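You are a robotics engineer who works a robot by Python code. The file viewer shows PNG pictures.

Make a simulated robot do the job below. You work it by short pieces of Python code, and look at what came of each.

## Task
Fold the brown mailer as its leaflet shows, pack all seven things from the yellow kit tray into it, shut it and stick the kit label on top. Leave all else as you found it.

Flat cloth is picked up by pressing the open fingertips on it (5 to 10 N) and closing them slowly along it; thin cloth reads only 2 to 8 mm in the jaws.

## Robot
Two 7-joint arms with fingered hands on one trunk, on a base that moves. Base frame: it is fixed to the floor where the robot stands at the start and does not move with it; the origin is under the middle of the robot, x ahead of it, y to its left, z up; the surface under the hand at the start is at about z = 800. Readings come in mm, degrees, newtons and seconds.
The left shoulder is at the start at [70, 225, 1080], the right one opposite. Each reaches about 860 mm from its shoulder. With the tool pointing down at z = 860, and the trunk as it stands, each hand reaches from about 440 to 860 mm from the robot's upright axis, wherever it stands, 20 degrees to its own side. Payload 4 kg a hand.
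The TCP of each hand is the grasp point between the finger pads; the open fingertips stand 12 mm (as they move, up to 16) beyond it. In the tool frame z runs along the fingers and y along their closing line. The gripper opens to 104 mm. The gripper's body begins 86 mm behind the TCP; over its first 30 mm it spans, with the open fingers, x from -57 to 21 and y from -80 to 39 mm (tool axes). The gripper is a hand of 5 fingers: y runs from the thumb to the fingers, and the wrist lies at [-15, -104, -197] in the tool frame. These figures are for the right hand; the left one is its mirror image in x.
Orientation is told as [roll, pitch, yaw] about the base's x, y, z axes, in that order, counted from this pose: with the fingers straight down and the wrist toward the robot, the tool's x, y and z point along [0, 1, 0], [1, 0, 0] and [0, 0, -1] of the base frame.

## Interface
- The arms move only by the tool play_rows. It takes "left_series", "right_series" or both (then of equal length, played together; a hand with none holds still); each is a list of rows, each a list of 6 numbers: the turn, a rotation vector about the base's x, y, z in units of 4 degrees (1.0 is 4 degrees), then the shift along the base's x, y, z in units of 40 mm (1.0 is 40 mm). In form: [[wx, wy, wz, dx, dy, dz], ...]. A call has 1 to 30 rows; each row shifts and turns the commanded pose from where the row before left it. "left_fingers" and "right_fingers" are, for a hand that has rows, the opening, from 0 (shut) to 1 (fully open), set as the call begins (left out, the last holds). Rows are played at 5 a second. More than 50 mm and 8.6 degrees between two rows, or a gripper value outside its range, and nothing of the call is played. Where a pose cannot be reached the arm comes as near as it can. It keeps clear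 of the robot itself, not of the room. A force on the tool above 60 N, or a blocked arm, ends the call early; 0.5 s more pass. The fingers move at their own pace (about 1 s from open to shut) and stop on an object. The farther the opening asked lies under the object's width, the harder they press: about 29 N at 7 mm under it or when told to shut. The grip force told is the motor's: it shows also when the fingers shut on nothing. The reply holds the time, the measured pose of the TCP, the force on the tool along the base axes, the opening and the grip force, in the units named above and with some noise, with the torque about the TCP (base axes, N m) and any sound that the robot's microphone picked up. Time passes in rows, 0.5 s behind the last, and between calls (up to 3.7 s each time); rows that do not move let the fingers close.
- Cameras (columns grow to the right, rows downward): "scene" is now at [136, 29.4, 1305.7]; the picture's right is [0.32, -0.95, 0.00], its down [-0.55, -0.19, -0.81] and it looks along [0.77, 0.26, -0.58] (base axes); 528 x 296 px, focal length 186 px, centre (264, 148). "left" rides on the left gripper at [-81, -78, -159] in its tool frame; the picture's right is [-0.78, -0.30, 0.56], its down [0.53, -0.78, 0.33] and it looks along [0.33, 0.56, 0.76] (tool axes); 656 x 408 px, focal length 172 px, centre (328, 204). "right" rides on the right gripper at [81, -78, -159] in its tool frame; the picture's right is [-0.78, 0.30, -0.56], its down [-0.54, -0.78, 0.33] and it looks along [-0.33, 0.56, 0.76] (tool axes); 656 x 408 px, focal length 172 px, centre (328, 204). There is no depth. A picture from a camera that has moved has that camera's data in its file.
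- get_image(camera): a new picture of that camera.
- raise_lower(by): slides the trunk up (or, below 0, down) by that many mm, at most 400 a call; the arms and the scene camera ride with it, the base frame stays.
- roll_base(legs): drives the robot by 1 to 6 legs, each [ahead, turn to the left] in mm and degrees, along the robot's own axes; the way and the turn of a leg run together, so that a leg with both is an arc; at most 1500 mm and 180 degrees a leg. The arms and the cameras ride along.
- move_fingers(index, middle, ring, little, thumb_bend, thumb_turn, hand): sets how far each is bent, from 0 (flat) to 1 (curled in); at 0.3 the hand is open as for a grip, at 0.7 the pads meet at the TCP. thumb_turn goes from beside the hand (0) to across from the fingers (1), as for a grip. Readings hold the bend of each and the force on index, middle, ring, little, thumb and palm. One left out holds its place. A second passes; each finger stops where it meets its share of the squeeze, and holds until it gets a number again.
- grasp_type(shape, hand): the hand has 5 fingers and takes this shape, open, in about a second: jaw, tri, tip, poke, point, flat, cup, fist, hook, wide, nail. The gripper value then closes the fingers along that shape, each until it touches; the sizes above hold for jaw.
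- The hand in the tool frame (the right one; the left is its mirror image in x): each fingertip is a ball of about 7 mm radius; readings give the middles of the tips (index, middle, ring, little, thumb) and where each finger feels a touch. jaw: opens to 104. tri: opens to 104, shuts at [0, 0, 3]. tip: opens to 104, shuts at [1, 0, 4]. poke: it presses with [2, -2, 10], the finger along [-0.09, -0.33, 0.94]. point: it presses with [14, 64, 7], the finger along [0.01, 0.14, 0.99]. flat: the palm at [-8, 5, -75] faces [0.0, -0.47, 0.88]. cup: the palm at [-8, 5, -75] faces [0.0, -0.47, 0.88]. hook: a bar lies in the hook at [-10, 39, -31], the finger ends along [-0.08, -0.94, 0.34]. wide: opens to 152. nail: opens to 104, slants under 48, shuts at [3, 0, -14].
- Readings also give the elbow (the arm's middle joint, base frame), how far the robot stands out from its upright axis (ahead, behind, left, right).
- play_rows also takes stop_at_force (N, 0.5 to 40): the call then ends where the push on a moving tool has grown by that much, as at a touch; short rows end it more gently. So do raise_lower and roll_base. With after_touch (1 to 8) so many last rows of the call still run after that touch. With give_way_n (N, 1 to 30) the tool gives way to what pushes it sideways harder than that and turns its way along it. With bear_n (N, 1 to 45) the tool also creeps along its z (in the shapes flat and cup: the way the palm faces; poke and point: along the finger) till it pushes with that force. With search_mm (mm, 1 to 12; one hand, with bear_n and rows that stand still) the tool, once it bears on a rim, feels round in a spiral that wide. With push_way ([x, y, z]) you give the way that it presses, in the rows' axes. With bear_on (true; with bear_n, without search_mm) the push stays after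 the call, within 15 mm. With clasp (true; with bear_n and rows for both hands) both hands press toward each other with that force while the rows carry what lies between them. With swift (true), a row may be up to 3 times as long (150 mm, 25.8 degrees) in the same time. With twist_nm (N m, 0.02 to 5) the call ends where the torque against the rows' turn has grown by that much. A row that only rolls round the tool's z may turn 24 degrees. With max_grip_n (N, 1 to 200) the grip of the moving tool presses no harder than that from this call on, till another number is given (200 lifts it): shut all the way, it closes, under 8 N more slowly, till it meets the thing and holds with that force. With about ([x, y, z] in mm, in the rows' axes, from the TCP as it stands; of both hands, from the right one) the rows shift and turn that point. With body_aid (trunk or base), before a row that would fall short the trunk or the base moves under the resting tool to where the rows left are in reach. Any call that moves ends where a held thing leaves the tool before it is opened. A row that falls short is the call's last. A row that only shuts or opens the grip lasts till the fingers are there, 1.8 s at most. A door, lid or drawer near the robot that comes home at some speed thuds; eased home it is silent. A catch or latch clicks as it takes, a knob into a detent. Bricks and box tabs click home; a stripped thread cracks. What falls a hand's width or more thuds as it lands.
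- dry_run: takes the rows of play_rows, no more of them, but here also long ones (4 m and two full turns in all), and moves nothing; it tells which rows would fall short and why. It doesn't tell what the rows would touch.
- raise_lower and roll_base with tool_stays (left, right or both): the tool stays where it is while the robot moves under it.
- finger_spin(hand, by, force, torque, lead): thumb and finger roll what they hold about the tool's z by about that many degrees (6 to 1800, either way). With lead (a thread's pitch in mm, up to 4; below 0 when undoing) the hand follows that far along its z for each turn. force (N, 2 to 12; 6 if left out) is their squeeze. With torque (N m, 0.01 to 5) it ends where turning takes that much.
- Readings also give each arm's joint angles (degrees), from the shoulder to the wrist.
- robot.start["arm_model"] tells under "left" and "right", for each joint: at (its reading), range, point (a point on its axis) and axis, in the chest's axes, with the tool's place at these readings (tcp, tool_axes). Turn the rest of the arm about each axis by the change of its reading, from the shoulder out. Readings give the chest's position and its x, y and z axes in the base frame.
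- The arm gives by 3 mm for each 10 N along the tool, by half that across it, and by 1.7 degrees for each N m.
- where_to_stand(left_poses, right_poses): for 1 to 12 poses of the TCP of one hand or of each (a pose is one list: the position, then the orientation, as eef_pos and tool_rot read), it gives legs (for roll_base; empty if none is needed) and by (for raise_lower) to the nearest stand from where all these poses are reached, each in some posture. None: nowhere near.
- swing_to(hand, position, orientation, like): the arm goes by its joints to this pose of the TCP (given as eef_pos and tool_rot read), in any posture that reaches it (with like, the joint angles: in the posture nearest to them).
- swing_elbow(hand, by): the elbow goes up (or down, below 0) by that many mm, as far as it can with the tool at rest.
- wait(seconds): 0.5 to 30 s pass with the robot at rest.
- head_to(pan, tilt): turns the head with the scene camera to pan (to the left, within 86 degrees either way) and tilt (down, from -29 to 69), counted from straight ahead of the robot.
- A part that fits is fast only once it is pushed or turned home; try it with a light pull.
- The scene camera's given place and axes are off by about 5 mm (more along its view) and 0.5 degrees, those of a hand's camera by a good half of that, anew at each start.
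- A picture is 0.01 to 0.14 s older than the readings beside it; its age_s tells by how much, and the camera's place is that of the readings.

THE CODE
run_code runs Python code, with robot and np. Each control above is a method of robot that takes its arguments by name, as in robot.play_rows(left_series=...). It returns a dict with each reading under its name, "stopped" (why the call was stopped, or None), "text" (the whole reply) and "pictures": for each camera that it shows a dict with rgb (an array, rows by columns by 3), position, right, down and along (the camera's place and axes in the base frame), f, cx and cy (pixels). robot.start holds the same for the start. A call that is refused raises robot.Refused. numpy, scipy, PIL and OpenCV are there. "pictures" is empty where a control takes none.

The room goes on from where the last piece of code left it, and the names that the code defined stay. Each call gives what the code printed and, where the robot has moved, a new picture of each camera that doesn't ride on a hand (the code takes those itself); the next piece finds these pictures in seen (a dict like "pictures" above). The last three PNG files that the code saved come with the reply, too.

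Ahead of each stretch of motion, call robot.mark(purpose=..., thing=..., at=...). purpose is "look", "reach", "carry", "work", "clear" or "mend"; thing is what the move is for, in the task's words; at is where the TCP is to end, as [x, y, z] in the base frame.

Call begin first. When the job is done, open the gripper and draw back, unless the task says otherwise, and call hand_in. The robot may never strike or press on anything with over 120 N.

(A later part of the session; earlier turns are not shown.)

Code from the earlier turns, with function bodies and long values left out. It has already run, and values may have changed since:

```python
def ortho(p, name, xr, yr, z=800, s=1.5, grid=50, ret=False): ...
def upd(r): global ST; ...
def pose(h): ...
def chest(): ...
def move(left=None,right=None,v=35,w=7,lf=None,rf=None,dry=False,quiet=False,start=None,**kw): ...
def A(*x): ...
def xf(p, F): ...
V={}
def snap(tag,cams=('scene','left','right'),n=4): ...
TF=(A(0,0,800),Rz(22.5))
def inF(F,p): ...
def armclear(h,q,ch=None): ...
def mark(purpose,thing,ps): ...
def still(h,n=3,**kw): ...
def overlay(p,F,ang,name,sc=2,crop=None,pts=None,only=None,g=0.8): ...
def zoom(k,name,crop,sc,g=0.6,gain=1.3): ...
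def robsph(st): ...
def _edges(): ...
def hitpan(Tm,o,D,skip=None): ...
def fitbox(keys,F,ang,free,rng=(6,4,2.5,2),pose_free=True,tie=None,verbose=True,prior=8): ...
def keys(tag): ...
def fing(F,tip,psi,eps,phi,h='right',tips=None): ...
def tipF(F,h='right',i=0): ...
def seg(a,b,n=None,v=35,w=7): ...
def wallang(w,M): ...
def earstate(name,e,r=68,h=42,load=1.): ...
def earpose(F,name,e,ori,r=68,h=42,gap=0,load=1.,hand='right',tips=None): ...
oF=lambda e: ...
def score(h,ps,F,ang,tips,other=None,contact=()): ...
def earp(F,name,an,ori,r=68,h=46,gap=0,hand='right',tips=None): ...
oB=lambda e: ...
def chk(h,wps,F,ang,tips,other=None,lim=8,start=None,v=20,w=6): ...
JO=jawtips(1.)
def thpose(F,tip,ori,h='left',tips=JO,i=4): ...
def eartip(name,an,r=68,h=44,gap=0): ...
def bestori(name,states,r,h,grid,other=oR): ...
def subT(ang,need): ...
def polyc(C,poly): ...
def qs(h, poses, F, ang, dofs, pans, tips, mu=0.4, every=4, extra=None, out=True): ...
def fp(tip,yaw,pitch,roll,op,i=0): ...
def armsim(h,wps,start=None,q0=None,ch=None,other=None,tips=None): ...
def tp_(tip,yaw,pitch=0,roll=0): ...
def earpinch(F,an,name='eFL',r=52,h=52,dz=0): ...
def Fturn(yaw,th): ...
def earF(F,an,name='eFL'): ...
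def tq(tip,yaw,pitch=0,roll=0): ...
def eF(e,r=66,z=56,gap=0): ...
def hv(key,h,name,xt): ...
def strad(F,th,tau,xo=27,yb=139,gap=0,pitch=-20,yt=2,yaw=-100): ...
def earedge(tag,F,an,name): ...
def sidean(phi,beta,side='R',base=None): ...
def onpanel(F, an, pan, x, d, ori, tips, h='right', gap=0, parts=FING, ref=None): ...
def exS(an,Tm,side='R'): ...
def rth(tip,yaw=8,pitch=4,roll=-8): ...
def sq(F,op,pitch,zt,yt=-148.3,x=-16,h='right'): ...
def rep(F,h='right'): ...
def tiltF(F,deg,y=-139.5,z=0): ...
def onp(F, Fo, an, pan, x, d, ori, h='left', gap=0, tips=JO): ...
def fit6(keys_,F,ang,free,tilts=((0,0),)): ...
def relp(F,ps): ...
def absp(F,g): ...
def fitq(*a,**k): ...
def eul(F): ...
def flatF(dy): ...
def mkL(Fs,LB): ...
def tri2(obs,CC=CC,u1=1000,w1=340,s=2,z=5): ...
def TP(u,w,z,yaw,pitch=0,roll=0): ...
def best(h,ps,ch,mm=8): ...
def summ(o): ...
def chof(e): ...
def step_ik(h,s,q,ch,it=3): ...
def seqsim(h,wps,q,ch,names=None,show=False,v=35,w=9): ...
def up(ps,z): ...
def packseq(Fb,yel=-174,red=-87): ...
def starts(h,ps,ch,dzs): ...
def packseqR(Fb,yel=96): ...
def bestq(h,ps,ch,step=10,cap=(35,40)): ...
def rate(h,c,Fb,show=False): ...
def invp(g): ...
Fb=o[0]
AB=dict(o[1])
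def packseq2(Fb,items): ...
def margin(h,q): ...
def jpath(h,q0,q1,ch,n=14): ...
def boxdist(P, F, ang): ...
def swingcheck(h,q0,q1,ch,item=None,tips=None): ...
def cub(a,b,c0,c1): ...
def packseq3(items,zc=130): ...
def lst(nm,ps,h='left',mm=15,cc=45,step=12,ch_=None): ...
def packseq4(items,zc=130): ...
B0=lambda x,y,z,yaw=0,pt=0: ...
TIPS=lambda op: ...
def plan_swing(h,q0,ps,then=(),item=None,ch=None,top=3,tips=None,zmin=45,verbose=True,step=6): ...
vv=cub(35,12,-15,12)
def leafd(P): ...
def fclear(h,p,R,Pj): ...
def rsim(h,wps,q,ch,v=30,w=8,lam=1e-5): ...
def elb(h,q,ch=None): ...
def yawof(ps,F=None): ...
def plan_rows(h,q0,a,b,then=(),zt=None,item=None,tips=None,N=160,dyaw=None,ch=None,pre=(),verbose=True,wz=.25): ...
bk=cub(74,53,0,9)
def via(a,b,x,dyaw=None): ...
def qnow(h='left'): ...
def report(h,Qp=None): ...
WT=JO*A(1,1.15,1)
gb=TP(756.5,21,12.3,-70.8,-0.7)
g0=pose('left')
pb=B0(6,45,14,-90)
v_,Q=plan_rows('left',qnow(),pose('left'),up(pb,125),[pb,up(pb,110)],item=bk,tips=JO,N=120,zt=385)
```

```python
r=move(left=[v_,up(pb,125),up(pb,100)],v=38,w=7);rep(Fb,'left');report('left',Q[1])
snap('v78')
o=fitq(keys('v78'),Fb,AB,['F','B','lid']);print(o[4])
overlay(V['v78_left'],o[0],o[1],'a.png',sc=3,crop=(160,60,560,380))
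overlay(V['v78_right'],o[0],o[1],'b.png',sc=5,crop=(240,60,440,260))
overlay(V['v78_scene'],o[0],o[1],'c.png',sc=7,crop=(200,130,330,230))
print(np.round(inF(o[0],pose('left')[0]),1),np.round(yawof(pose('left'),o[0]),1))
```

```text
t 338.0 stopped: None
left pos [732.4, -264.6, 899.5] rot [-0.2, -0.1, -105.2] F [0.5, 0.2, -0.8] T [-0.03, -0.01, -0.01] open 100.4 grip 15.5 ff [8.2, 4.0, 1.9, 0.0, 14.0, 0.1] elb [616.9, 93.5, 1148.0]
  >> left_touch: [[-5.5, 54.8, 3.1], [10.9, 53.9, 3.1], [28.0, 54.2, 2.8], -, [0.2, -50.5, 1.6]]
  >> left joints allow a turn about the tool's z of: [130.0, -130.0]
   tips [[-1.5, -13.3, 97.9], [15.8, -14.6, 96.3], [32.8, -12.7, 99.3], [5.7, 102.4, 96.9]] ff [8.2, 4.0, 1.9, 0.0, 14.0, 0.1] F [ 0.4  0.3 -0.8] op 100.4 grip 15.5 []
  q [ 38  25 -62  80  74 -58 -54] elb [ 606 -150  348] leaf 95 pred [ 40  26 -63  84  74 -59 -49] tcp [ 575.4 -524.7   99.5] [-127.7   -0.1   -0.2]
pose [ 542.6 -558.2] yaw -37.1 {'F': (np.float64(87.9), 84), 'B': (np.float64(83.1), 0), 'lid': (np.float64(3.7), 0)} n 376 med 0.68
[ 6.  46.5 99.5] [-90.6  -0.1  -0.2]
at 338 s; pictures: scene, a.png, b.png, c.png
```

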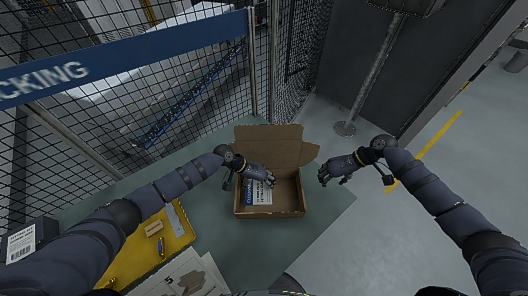

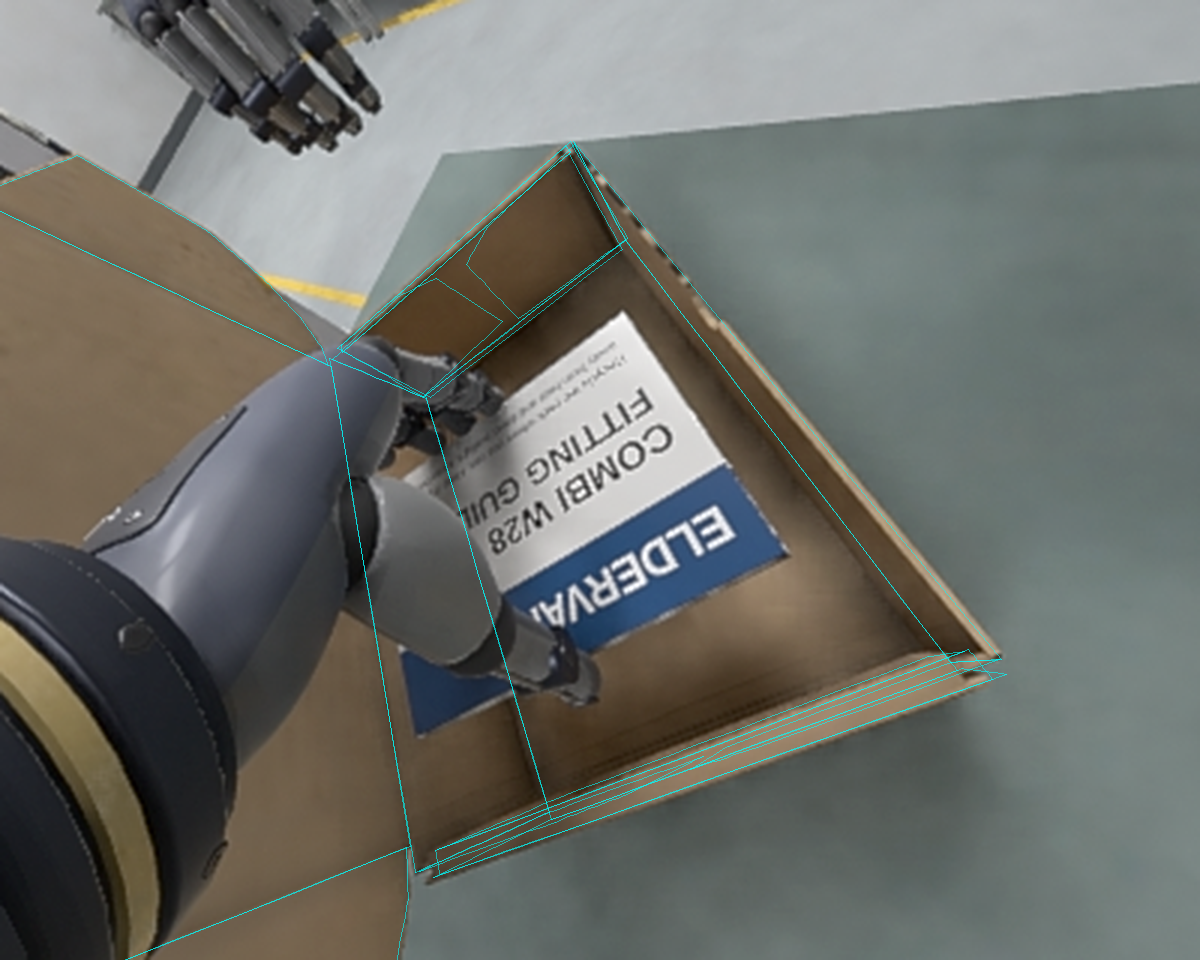

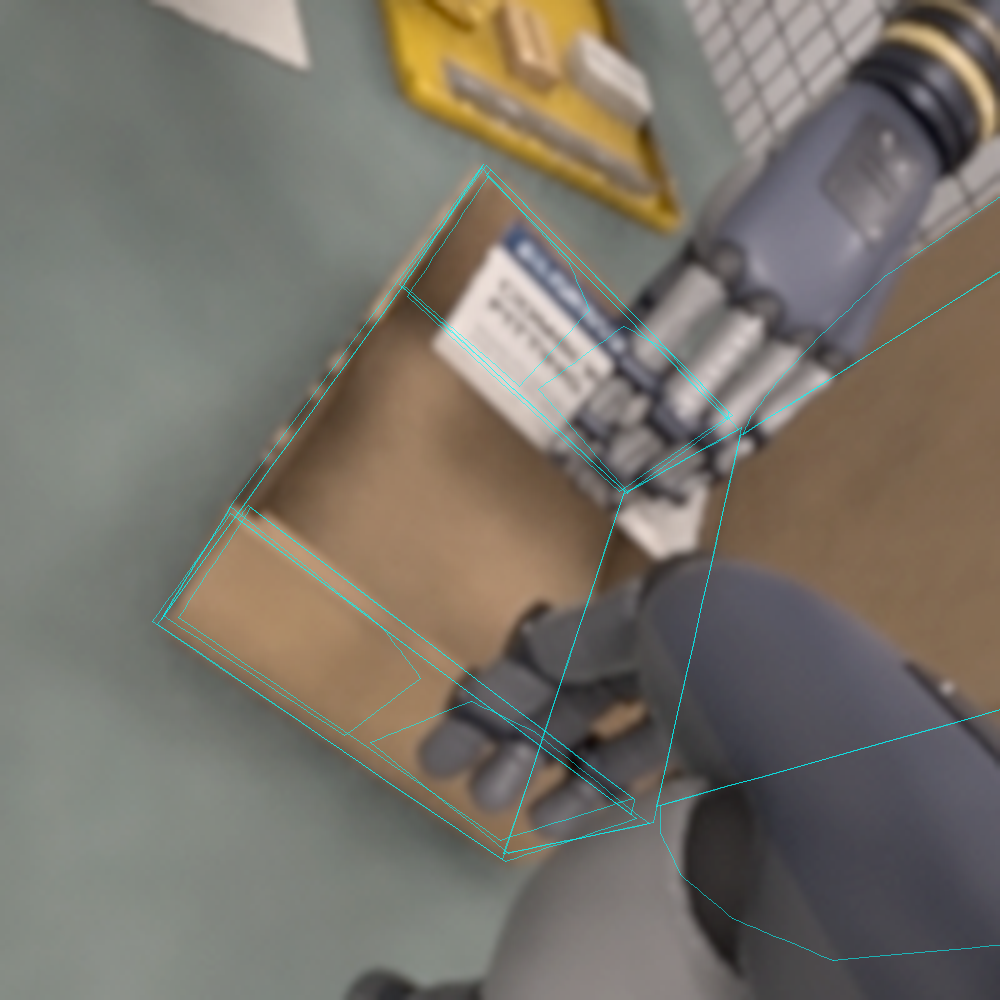

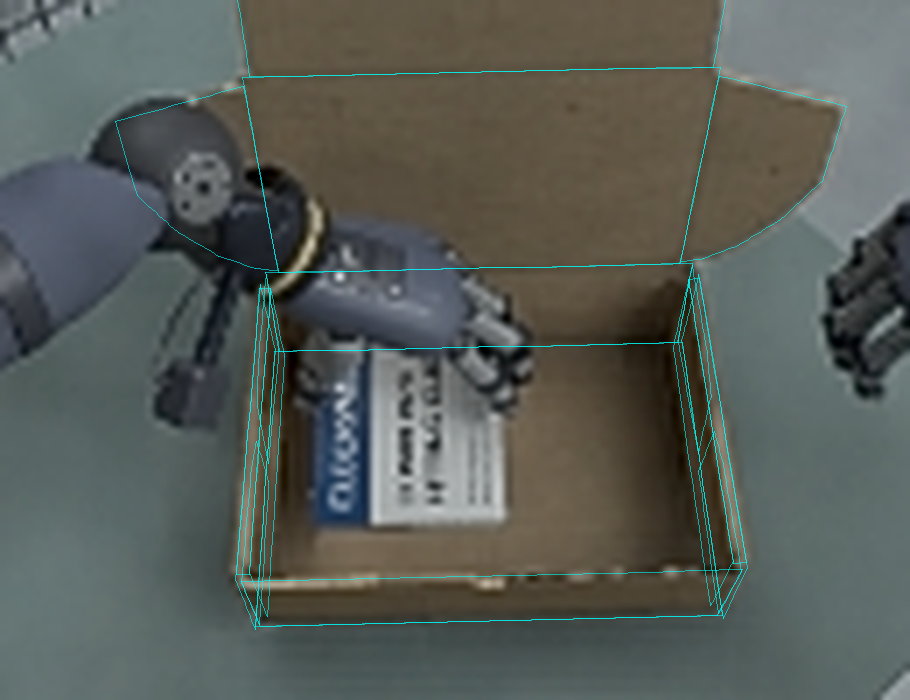

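```python
o=fitq(keys('v78')+keys('v74'),Fb,dict(AB,F=85.2,B=86.2,lid=-1),['lid']);print(o[4]);Fb=o[0];AB=dict(o[1])
pb=B0(5,45,14,-89.5)
r=move(left=[(*up(pb,28),2),(*pb,2)],quiet=True);rep(Fb,'left')
if not r['stopped'] and abs(ST['left_contact_force'][2])<15:
    p0=pose('left');mark('clear','booklet: let go in the mailer',up(pb,110))
    r=move(left=[(*up(p0,15.5),2),(*up(p0,30),1),(*up(pb,108),2)],lf=.75,quiet=True);rep(Fb,'left');report('left')
snap('v79')
overlay(V['v79_left'],Fb,AB,'a.png',sc=3,crop=(160,60,560,380))
ortho(xf(V['v77_left'],TF),'b.png',(580,880),(-260,180),z=14,s=2.8,grid=25)
ortho(xf(V['v76_left'],TF),'c.png',(580,880),(-260,180),z=14,s=2.8,grid=25)
print([np.round(inF(TF,np.array(V[k]['position']))) for k in ('v75_left','v76_left','v77_left')])
```

```text
pose [ 545.  -559.9] yaw -37.0 {'lid': (np.float64(0.0), 0)} n 861 med 0.70
   tips [[-1.4, -13.7, 13.2], [15.4, -12.6, 12.0], [31.7, -11.3, 13.9], [2.8, 101.8, 11.9]] ff [7.9, 3.8, 2.8, 0.0, 14.5, 0.1] F [-0.4  0.4  1.5] op 100.5 grip 16.3 []
   tips [[0.8, -17.7, 106.8], [17.2, -20.4, 107.6], [33.1, -20.8, 110.6], [4.1, 109.1, 109.8]] ff [0.0, 0.0, 0.0, 0.1, 0.0, 0.0] F [-0.5 -0.2 -0.1] op 109.8 grip 0.1 []
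  q [ 38  25 -60  82  73 -59 -51] elb [ 605 -149  346] leaf 93  tcp [ 575.8 -528.5  108.1] [-126.3   -0.1    0.1]
[array([656.,  65., 223.]), array([655.,  72., 174.]), array([654.,  71., 215.])]
at 342 s; pictures: scene, a.png, b.png, c.png
```

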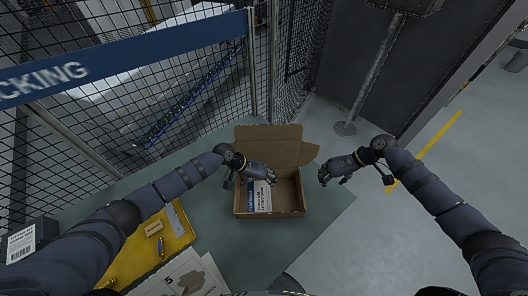

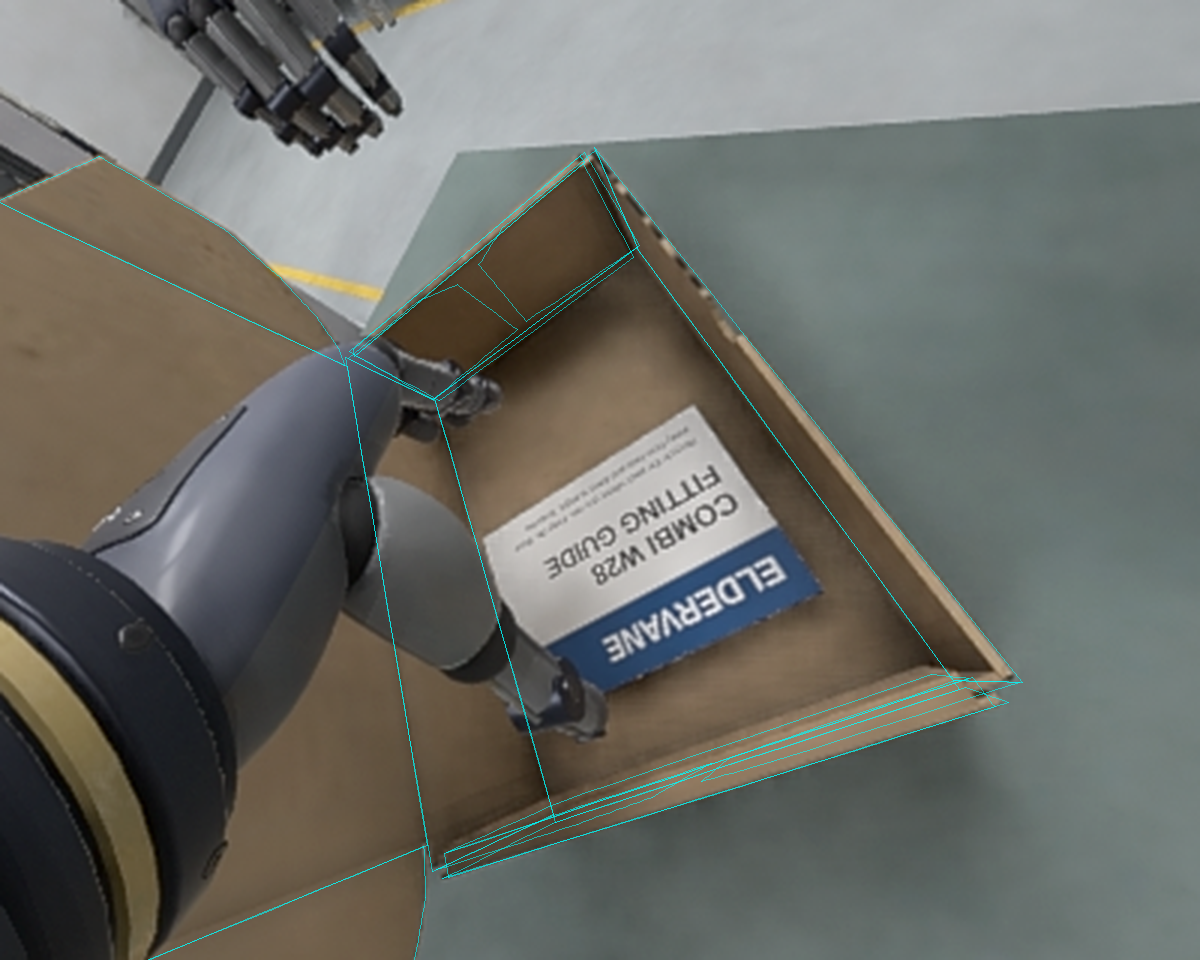

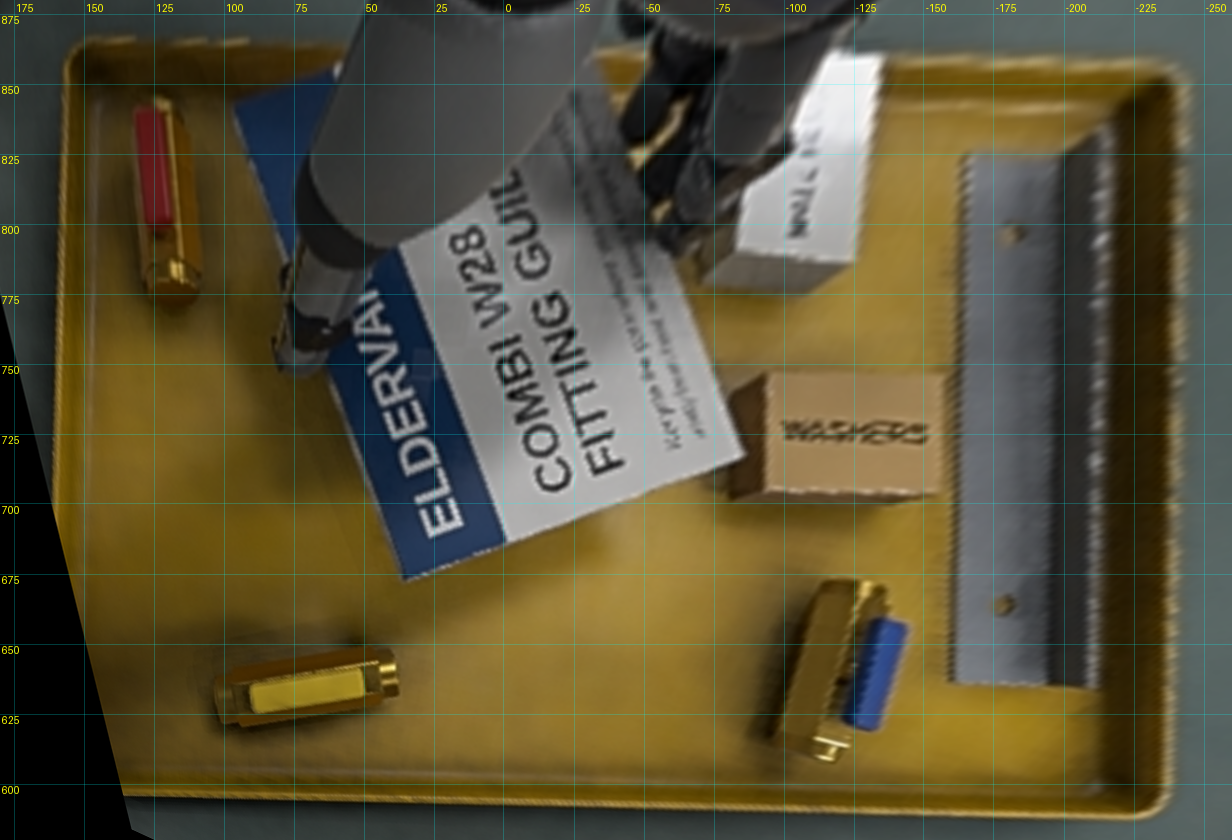

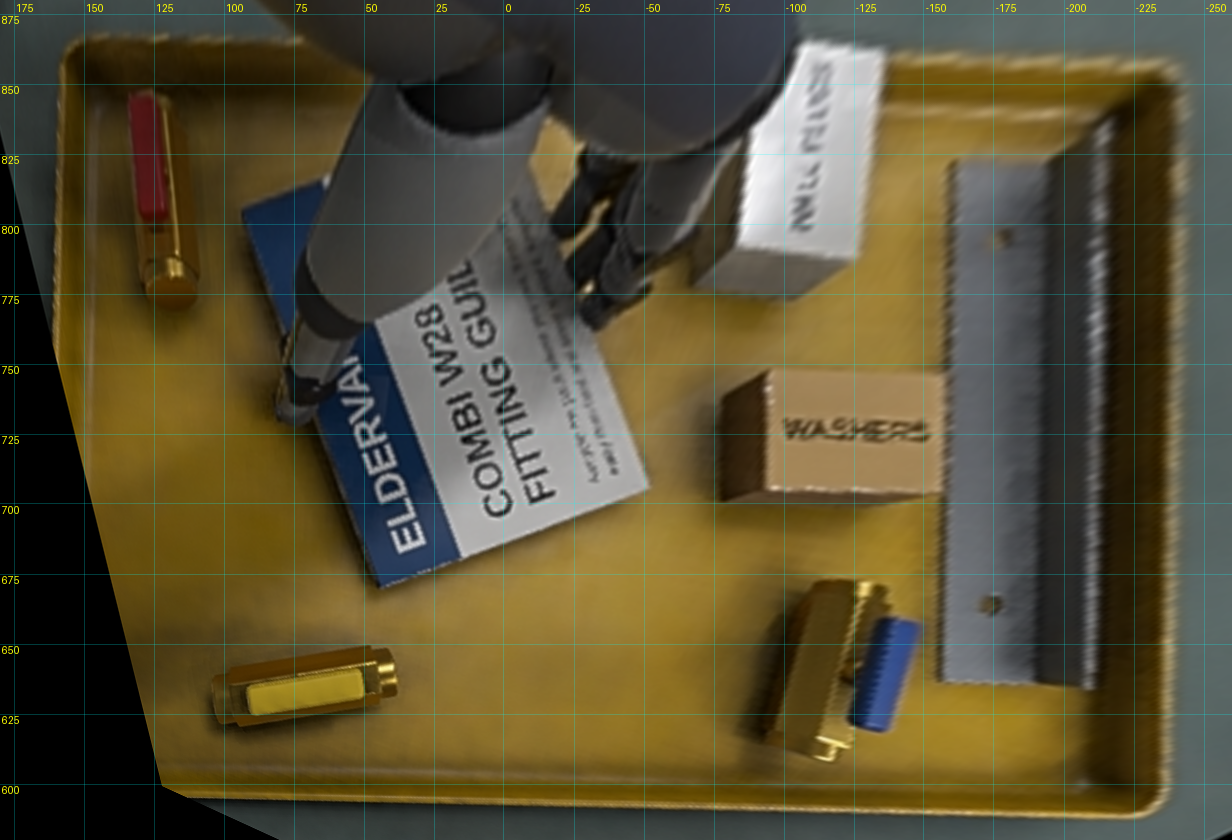

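```python
def lowtip(h='left'): return min(tipF(TF,h,i)[2] for i in (0,1,2,4))-7.2
def goto_pre(g,op,thing,zt=450,zpre=55,N=110,dyaw=None,tips=None):
    v_,Q=plan_rows('left',qnow(),pose('left'),up(g,zpre),[g,up(g,60)],tips=TIPS(.6) if tips is None else tips,N=N,zt=zt,dyaw=dyaw)
    return v_,Q
g=TP(641,-116,17,-106)
v_,Q=goto_pre(g,.28,'blue valve',zt=490)
```

```text
via [ -8  27 -11  -4  -1] mg 34 leaf 79 j6 30 box 14 [ -16   78  -37   95  130  -30 -104] [565 133 500]
at 342 s; pictures: none, as the robot has not moved
```

```python
mark('reach','blue-handled valve in the kit tray',g)
r=move(left=[v_,up(g,50)],lf=.28,v=42,w=8,quiet=True);report('left',Q[1]);print(ST['left_opening'],ST['left_fingertips'],r['stopped'])
snap('v80',cams=('left',))
ortho(xf(V['v80_left'],TF),'a.png',(580,780),(-230,-20),z=14,s=4.5,grid=25);print(np.round(inF(TF,np.array(V['v80_left']['position']))))
pv_=B0(-30,-44,17,-90)
_=plan_rows('left',Q[2],up(g,60),up(pv_,120),[pv_,up(pv_,110)],item=vv,tips=TIPS(.3),pre=[g],N=100,zt=390)
```

```text
q [ -13   76  -40   94  130  -30 -105] elb [565 133 489] leaf 84 pred [ -15   77  -38   94  130  -30 -104] tcp [ 641.2 -117.1   50.1] [-106.     0.3    0.2]
42.5 [[-6.3, 27.6, 3.8], [11.2, 28.7, 3.9], [27.5, 29.0, -0.6], [41.3, 30.9, -12.1], [-0.5, -29.6, 2.9]] None
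[586. -19. 211.]
  via [ 35  10  24 -11 -13] mg 34 leaf 43 j6 29 box 14 [ 42  17 -72  83  66 -54 -37] [ 597 -196  348]
at 345 s; pictures: scene, a.png
```

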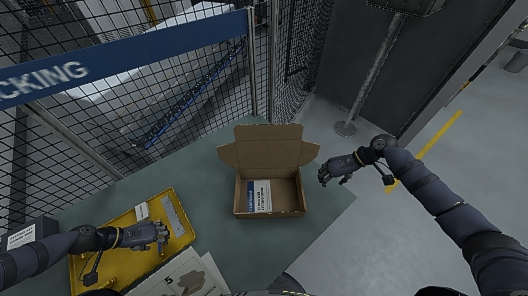

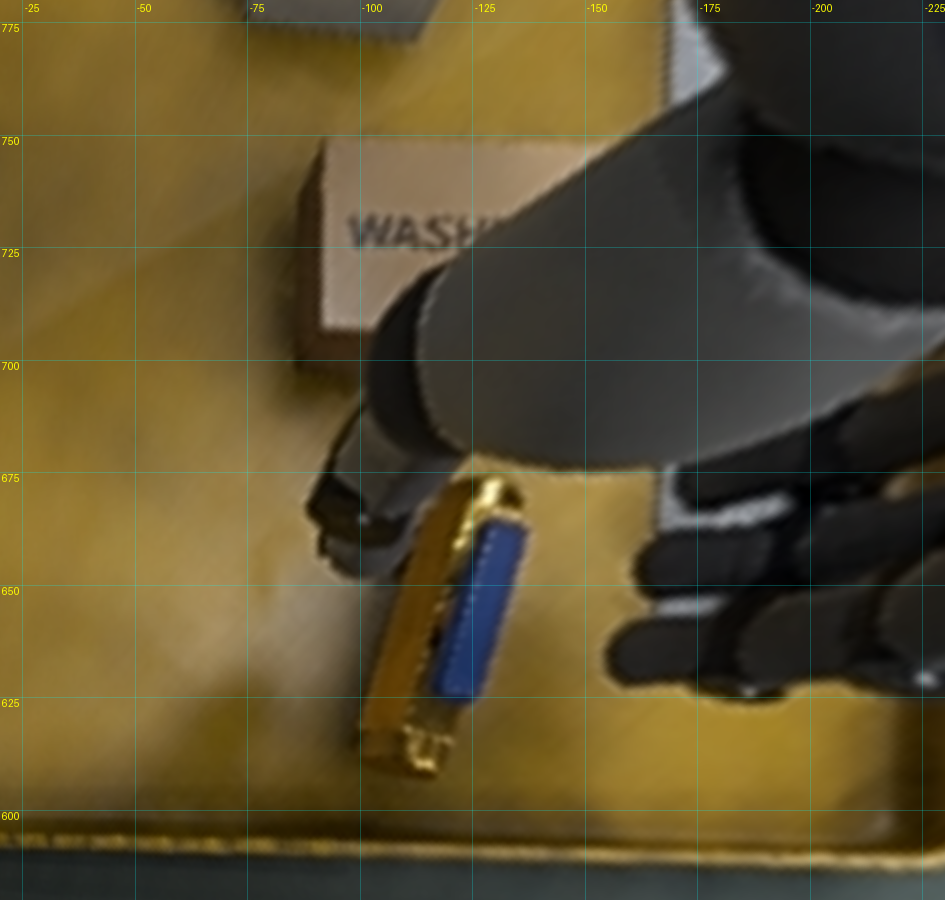

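```python
def grasp(g,grip,n=4):
    r=move(left=[(*up(g,g[0][2]-800+10),1),(*g,2)],quiet=True)
    print('  down',np.round(ST['left_contact_force'],1),r['stopped'],np.round(inF(TF,pose('left')[0]),1))
    if r['stopped'] or ST['left_contact_force'][2]>14: rep(TF,'left');return False
    r=upd(robot.play_rows(left_series=[[0.]*6]*n,left_fingers=0.0,max_grip_n=grip));rep(TF,'left')
    return ST['left_finger forces'][4]>grip*.5
def carry(p,thing,item,tips,zt=390,zc=120,N=110,dyaw=None,need=35):
    g0=pose('left');a=up(g0,60)
    v_,Q=plan_rows('left',qnow(),a,up(p,zc),[p,up(p,110)],item=item,tips=tips,pre=[g0],N=N,zt=zt,dyaw=dyaw)
    M,C,_,_=rsim('left',[g0,a,v_,up(p,zc),p],qnow(),chest())
    if C<need or M<8: print('not clear',M,C);return False
    mark('carry',thing+': into the mailer',p);zp=p[0][2]-800
    r=move(left=[(*up(g0,g0[0][2]-800+12),1),(*a,1),v_,up(p,zc),up(p,zp+14),(*p,2)],v=40,w=7.5,quiet=True);rep(Fb,'left');report('left',Q[2])
    return not r['stopped'] and abs(ST['left_contact_force'][2])<16
def release(op,thing,zo=108):
    p0=pose('left');z=p0[0][2]-800;mark('clear',thing+': let go in the mailer',up(p0,zo))
    r=move(left=[(*up(p0,z+1),2),(*up(p0,z+16),1),(*up(p0,zo),2)],lf=op,quiet=True);rep(Fb,'left');report('left')
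g=TP(641.5,-117.5,15.3,-106.5)
if grasp(g,20):
    if carry(B0(-30,-42,15.5,-90),'blue-handled valve',vv,TIPS(.3)):
        release(.23,'blue-handled valve')
snap('v81')
overlay(V['v81_left'],Fb,AB,'a.png',sc=3,crop=(160,60,560,380))
ortho(xf(V['v81_scene'],Fb),'b.png',(-130,130),(-170,170),z=15,s=3,grid=25)
```

```text
down [-0.5 -0.1  3.5] None [ 641.  -116.2   14.7]
   tips [[633.0, -129.4, 9.8], [648.5, -139.2, 11.5], [666.0, -136.5, 13.7], [648.0, -99.2, 10.2]] ff [2.9, 0.0, 0.6, 0.0, 7.2, 0.0] F [-0.   1.3  7.5] op 17.7 grip 7.3 []
at 347 s; pictures: scene, a.png, b.png
```

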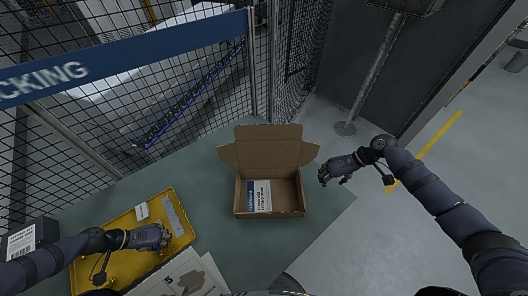

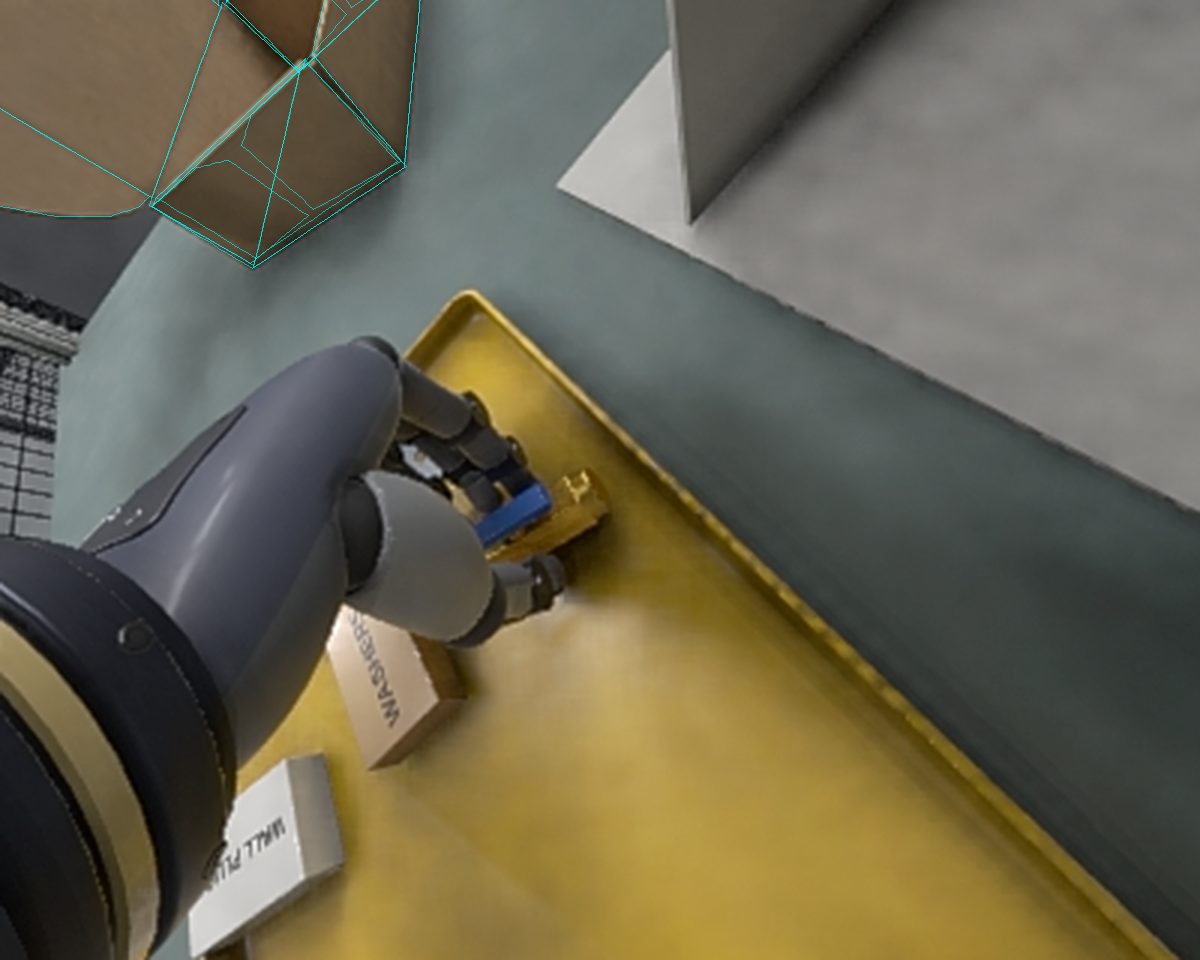

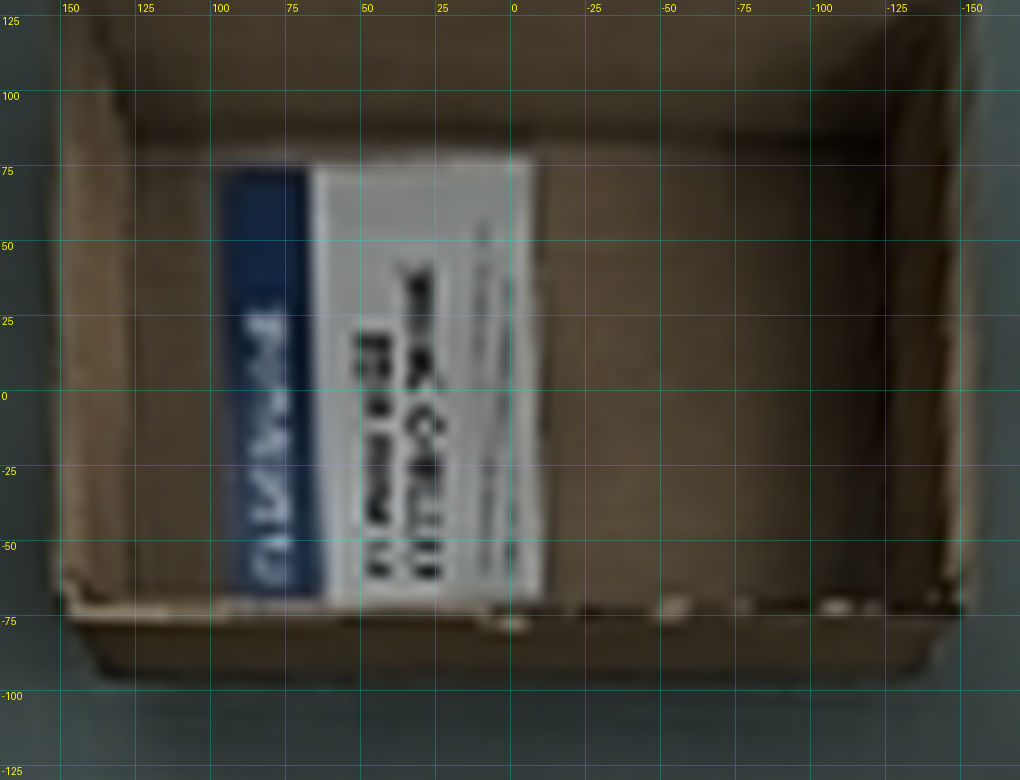

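```python
p0=pose('left')
r=move(left=[(p0[0]+A(0,0,2),p0[1],1),(p0[0]+A(0,0,2),p0[1],2)],quiet=True);rep(TF,'left')
if ST['left_finger forces'][4]>10:
    if carry(B0(-30,-42,16,-90),'blue-handled valve',vv,TIPS(.3)):
        release(.23,'blue-handled valve')
snap('v81')
overlay(V['v81_left'],Fb,AB,'a.png',sc=3,crop=(160,60,560,380))
ortho(xf(V['v81_scene'],Fb),'b.png',(-130,130),(-170,170),z=15,s=3,grid=25)
```

```text
tips [[631.8, -128.8, 11.8], [648.7, -133.3, 13.1], [665.1, -136.3, 15.3], [645.3, -99.9, 12.6]] ff [14.2, 2.7, 2.8, 0.0, 17.3, 0.0] F [ 0.7 -0.9 -0.1] op 15.2 grip 20.2 []
  via [ 41  17  23 -15 -14] mg 35 leaf 51 j6 31 box 17 [ 44  18 -74  83  68 -52 -36] [ 605 -196  356]
   tips [[-180.9, 382.4, 65.0], [-163.8, 386.1, 65.2], [-149.3, 396.2, 68.1], [-180.0, 395.8, 66.1]] ff [0.0, 0.0, 0.0, 0.1, 0.0, 0.0] F [-0.   0.5  0.4] op 0.0 grip 2.5 ['stopped in row 5 (left hand): the held thing left the tool; the commanded pose is now the measured one']
  q [-12  76 -38  97 127 -31 -98] elb [567 131 495] leaf 78 pred [ 38  12 -75  65  73 -43 -52] tcp [ 637.8 -142.3   69.3] [-105.3   -2.2   -1.6]
at 349 s; pictures: scene, a.png, b.png
```

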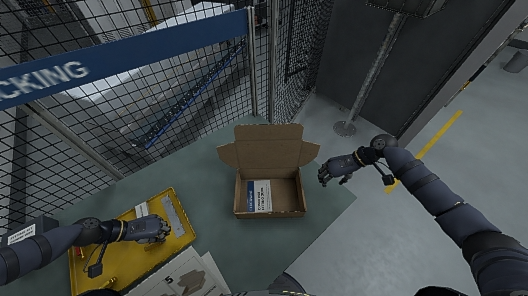

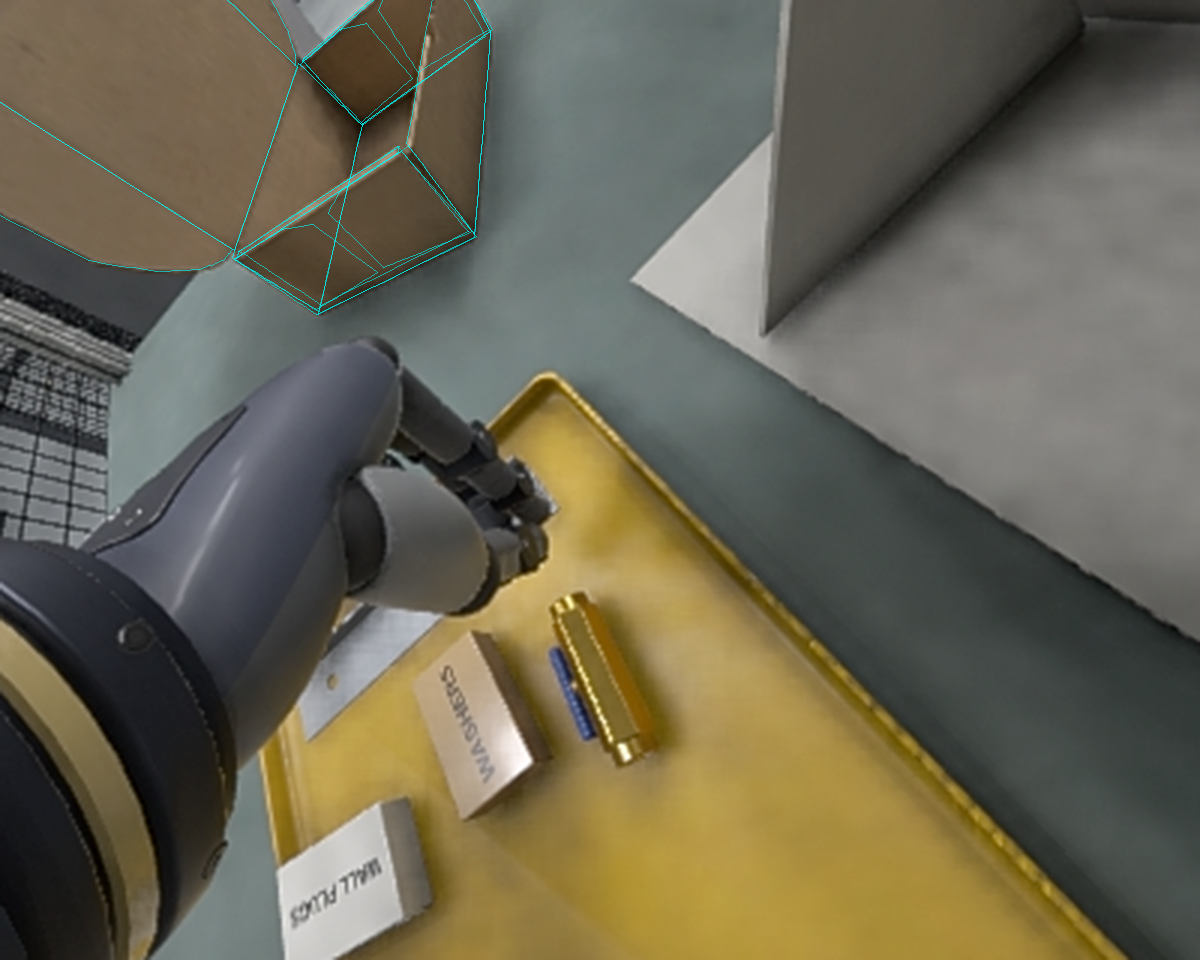

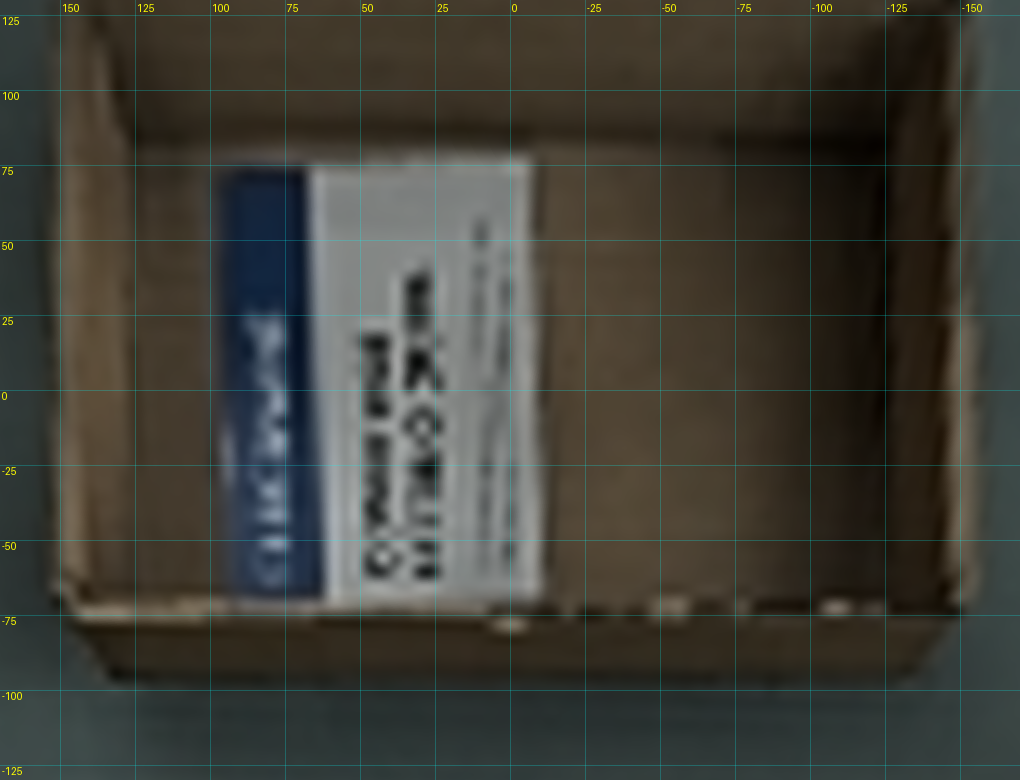

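```python
def grasp(g,grip,n=5):
    r=move(left=[(*up(g,g[0][2]-800+10),1),(*g,2)],quiet=True)
    print('  down',np.round(ST['left_contact_force'],1),r['stopped'],np.round(inF(TF,pose('left')[0]),1))
    if r['stopped'] or ST['left_contact_force'][2]>10: rep(TF,'left');return False
    r=upd(robot.play_rows(left_series=[[0.]*6]*n,left_fingers=0.0,max_grip_n=grip));rep(TF,'left')
    return ST['left_finger forces'][4]>grip*.5
def carry(p,thing,item,tips,zt=390,zc=120,N=110,dyaw=None,need=35):
    g0=pose('left');a=up(g0,60)
    v_,Q=plan_rows('left',qnow(),a,up(p,zc),[p,up(p,110)],item=item,tips=tips,pre=[g0],N=N,zt=zt,dyaw=dyaw)
    M,C,_,_=rsim('left',[g0,a,v_,up(p,zc),p],qnow(),chest())
    if C<need or M<8: print('not clear',M,C);return False
    mark('carry',thing+': into the mailer',p);zp=p[0][2]-800
    r=move(left=[(*up(g0,g0[0][2]-800+8),1),(*a,2),v_,up(p,zc),up(p,zp+14),(*p,2)],v=38,w=7.5,quiet=True);rep(Fb,'left');report('left',Q[2])
    return not r['stopped'] and abs(ST['left_contact_force'][2])<16
g=TP(812.5,-98,17.5,-97.3)
a=pose('left');M,C,J6,Q=rsim('left',[a,up(g,52),g,up(g,60)],qnow(),chest());print(M,C,J6,np.round(Q))
mark('reach','white carton of wall plugs in the kit tray',g)
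r=move(left=[(*up(g,52),6)],lf=.39,quiet=True);report('left',Q[0]);print(ST['left_opening'],ST['left_fingertips'],r['stopped'])
snap('v82',cams=('left',))
ortho(xf(V['v82_left'],TF),'a.png',(620,880),(-230,-20),z=23,s=4,grid=25);print(np.round(inF(TF,np.array(V['v82_left']['position']))))
ortho(xf(V['v81_left'],TF),'b.png',(600,780),(-200,-20),z=12.5,s=5,grid=25);print(np.round(inF(TF,np.array(V['v81_left']['position']))))
```

```text
32.483309650196645 99.80762806715734 34.78498147940489 [[  13.   61.  -37.   55.  122.  -58. -103.]
 [  16.   55.  -38.   44.  120.  -59. -109.]
 [  12.   63.  -37.   56.  122.  -57. -102.]]
  q [  13   62  -38   54  122  -57 -104] elb [590  68 423] leaf 140 pred [  13   61  -37   55  122  -58 -103] tcp [815.6 -98.   50.9] [-97.4   0.2   0.2]
60.4 [[-5.0, 36.1, 4.6], [10.8, 35.3, 4.3], [26.8, 37.1, 0.2], [42.2, 39.2, -12.3], [0.7, -37.8, 2.3]] None
[745. -11. 212.]
[587. -41. 229.]
at 351 s; pictures: scene, a.png, b.png
```

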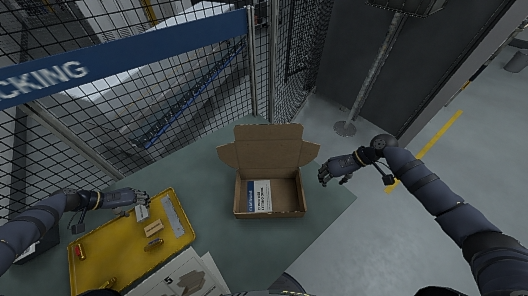

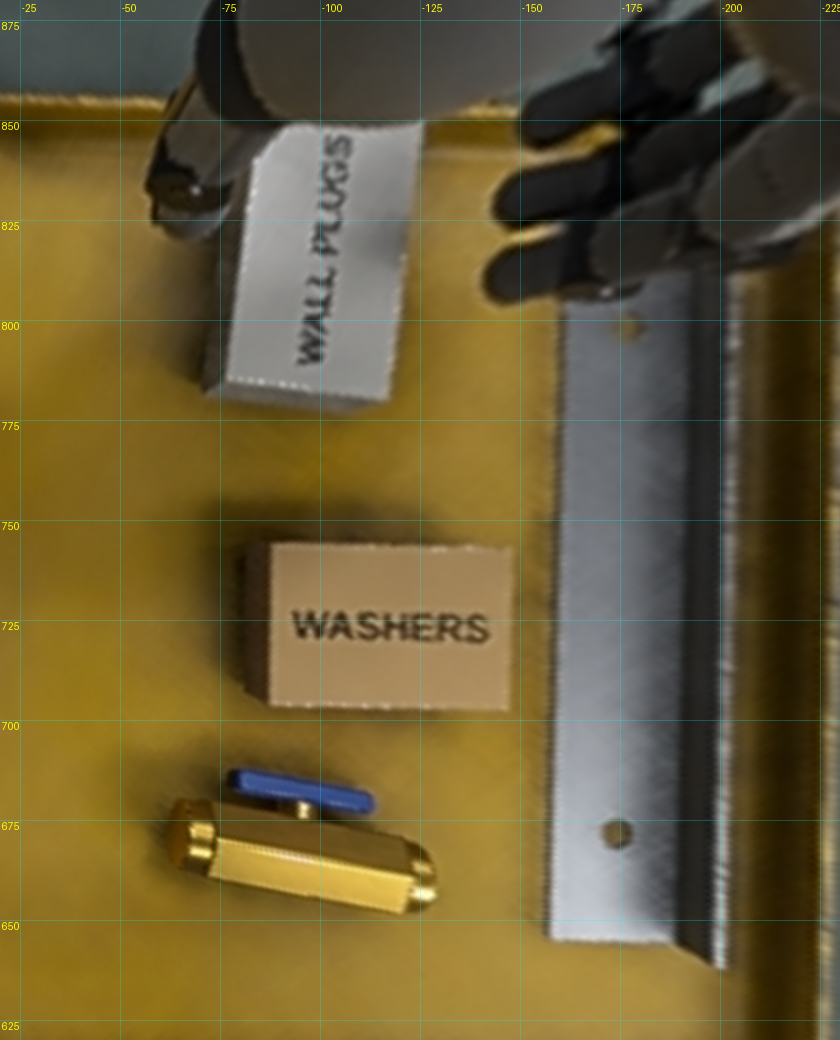

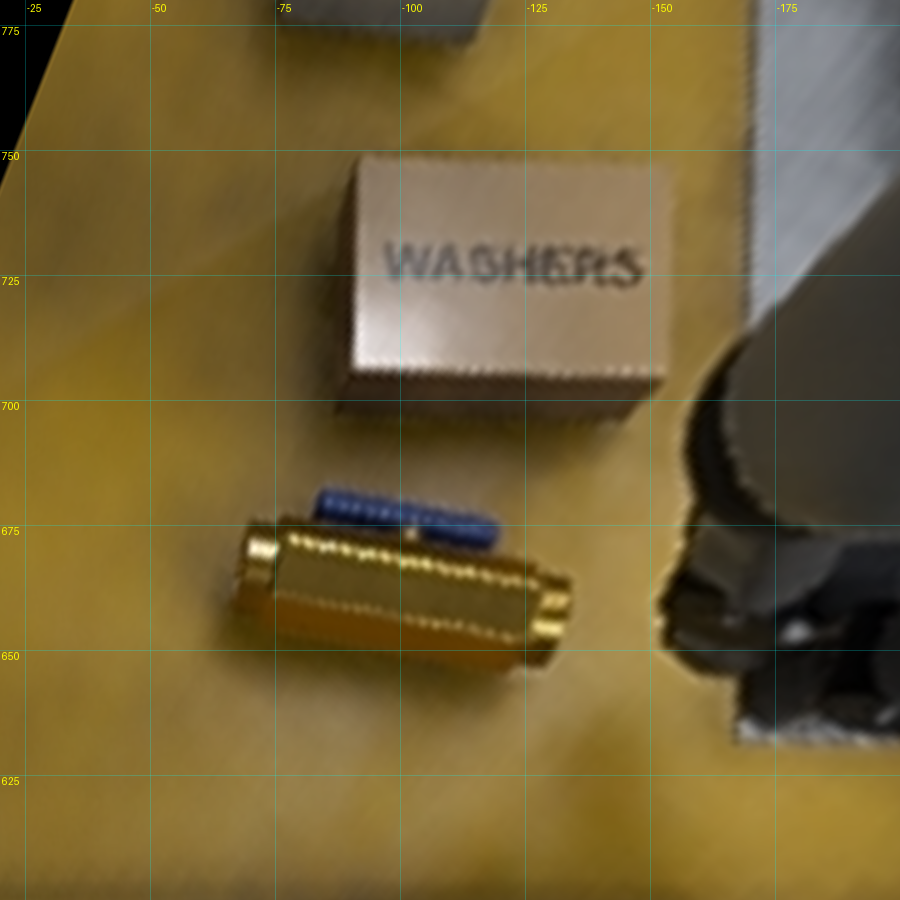

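```python
g=TP(812.5,-100,17.5,-97.5)
wc=cub(37,22,-8,15)
if grasp(g,13):
    if carry(B0(-34,-52,17.5,-90),'white carton of wall plugs',wc,TIPS(.45)):
        release(.36,'white carton of wall plugs')
snap('v83')
overlay(V['v83_left'],Fb,AB,'a.png',sc=3,crop=(160,60,560,380))
ortho(xf(V['v83_right'],Fb),'b.png',(-130,130),(-170,170),z=23,s=3,grid=25)
```

```text
down [ 0.3 -0.1  0.1] None [809.9 -99.9  18.4]
   tips [[800.7, -124.1, 14.6], [817.9, -125.0, 14.0], [834.6, -127.1, 17.8], [812.8, -72.7, 15.6]] ff [6.9, 3.5, 1.9, 0.0, 12.2, 0.0] F [1.1 0.1 0.2] op 34.1 grip 12.3 []
  via [37 20 44 -2 -4] mg 34 leaf 49 j6 25 box 19 [ 44  17 -75  83  67 -51 -35] [ 602 -202  355]
   tips [[-40.3, -72.9, 11.2], [-24.1, -73.8, 12.1], [-6.1, -73.2, 15.8], [-32.5, -21.7, 13.1]] ff [6.8, 4.0, 2.0, 0.1, 12.4, 0.1] F [ 0.  -0.1 -0.1] op 35.5 grip 12.7 []
  q [ 37  11 -73  65  70 -44 -51] elb [ 561 -214  322] leaf 42 pred [ 38  11 -76  65  72 -43 -50] tcp [ 488.  -578.8   16.2] [-127.1    0.1    0.2]
   tips [[-41.9, -84.4, 104.2], [-25.2, -84.7, 103.6], [-8.6, -85.2, 108.3], [-35.6, -14.0, 105.8]] ff [0.1, 0.0, 0.0, 0.0, 0.0, 0.0] F [-0.1 -0.  -0.1] op 54.4 grip 0.1 []
  q [ 42  17 -73  83  65 -53 -36] elb [ 594 -202  349] leaf 84  tcp [ 486.3 -578.4  108.3] [-127.     0.1    0.3]
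at 362 s; pictures: scene, a.png, b.png
```

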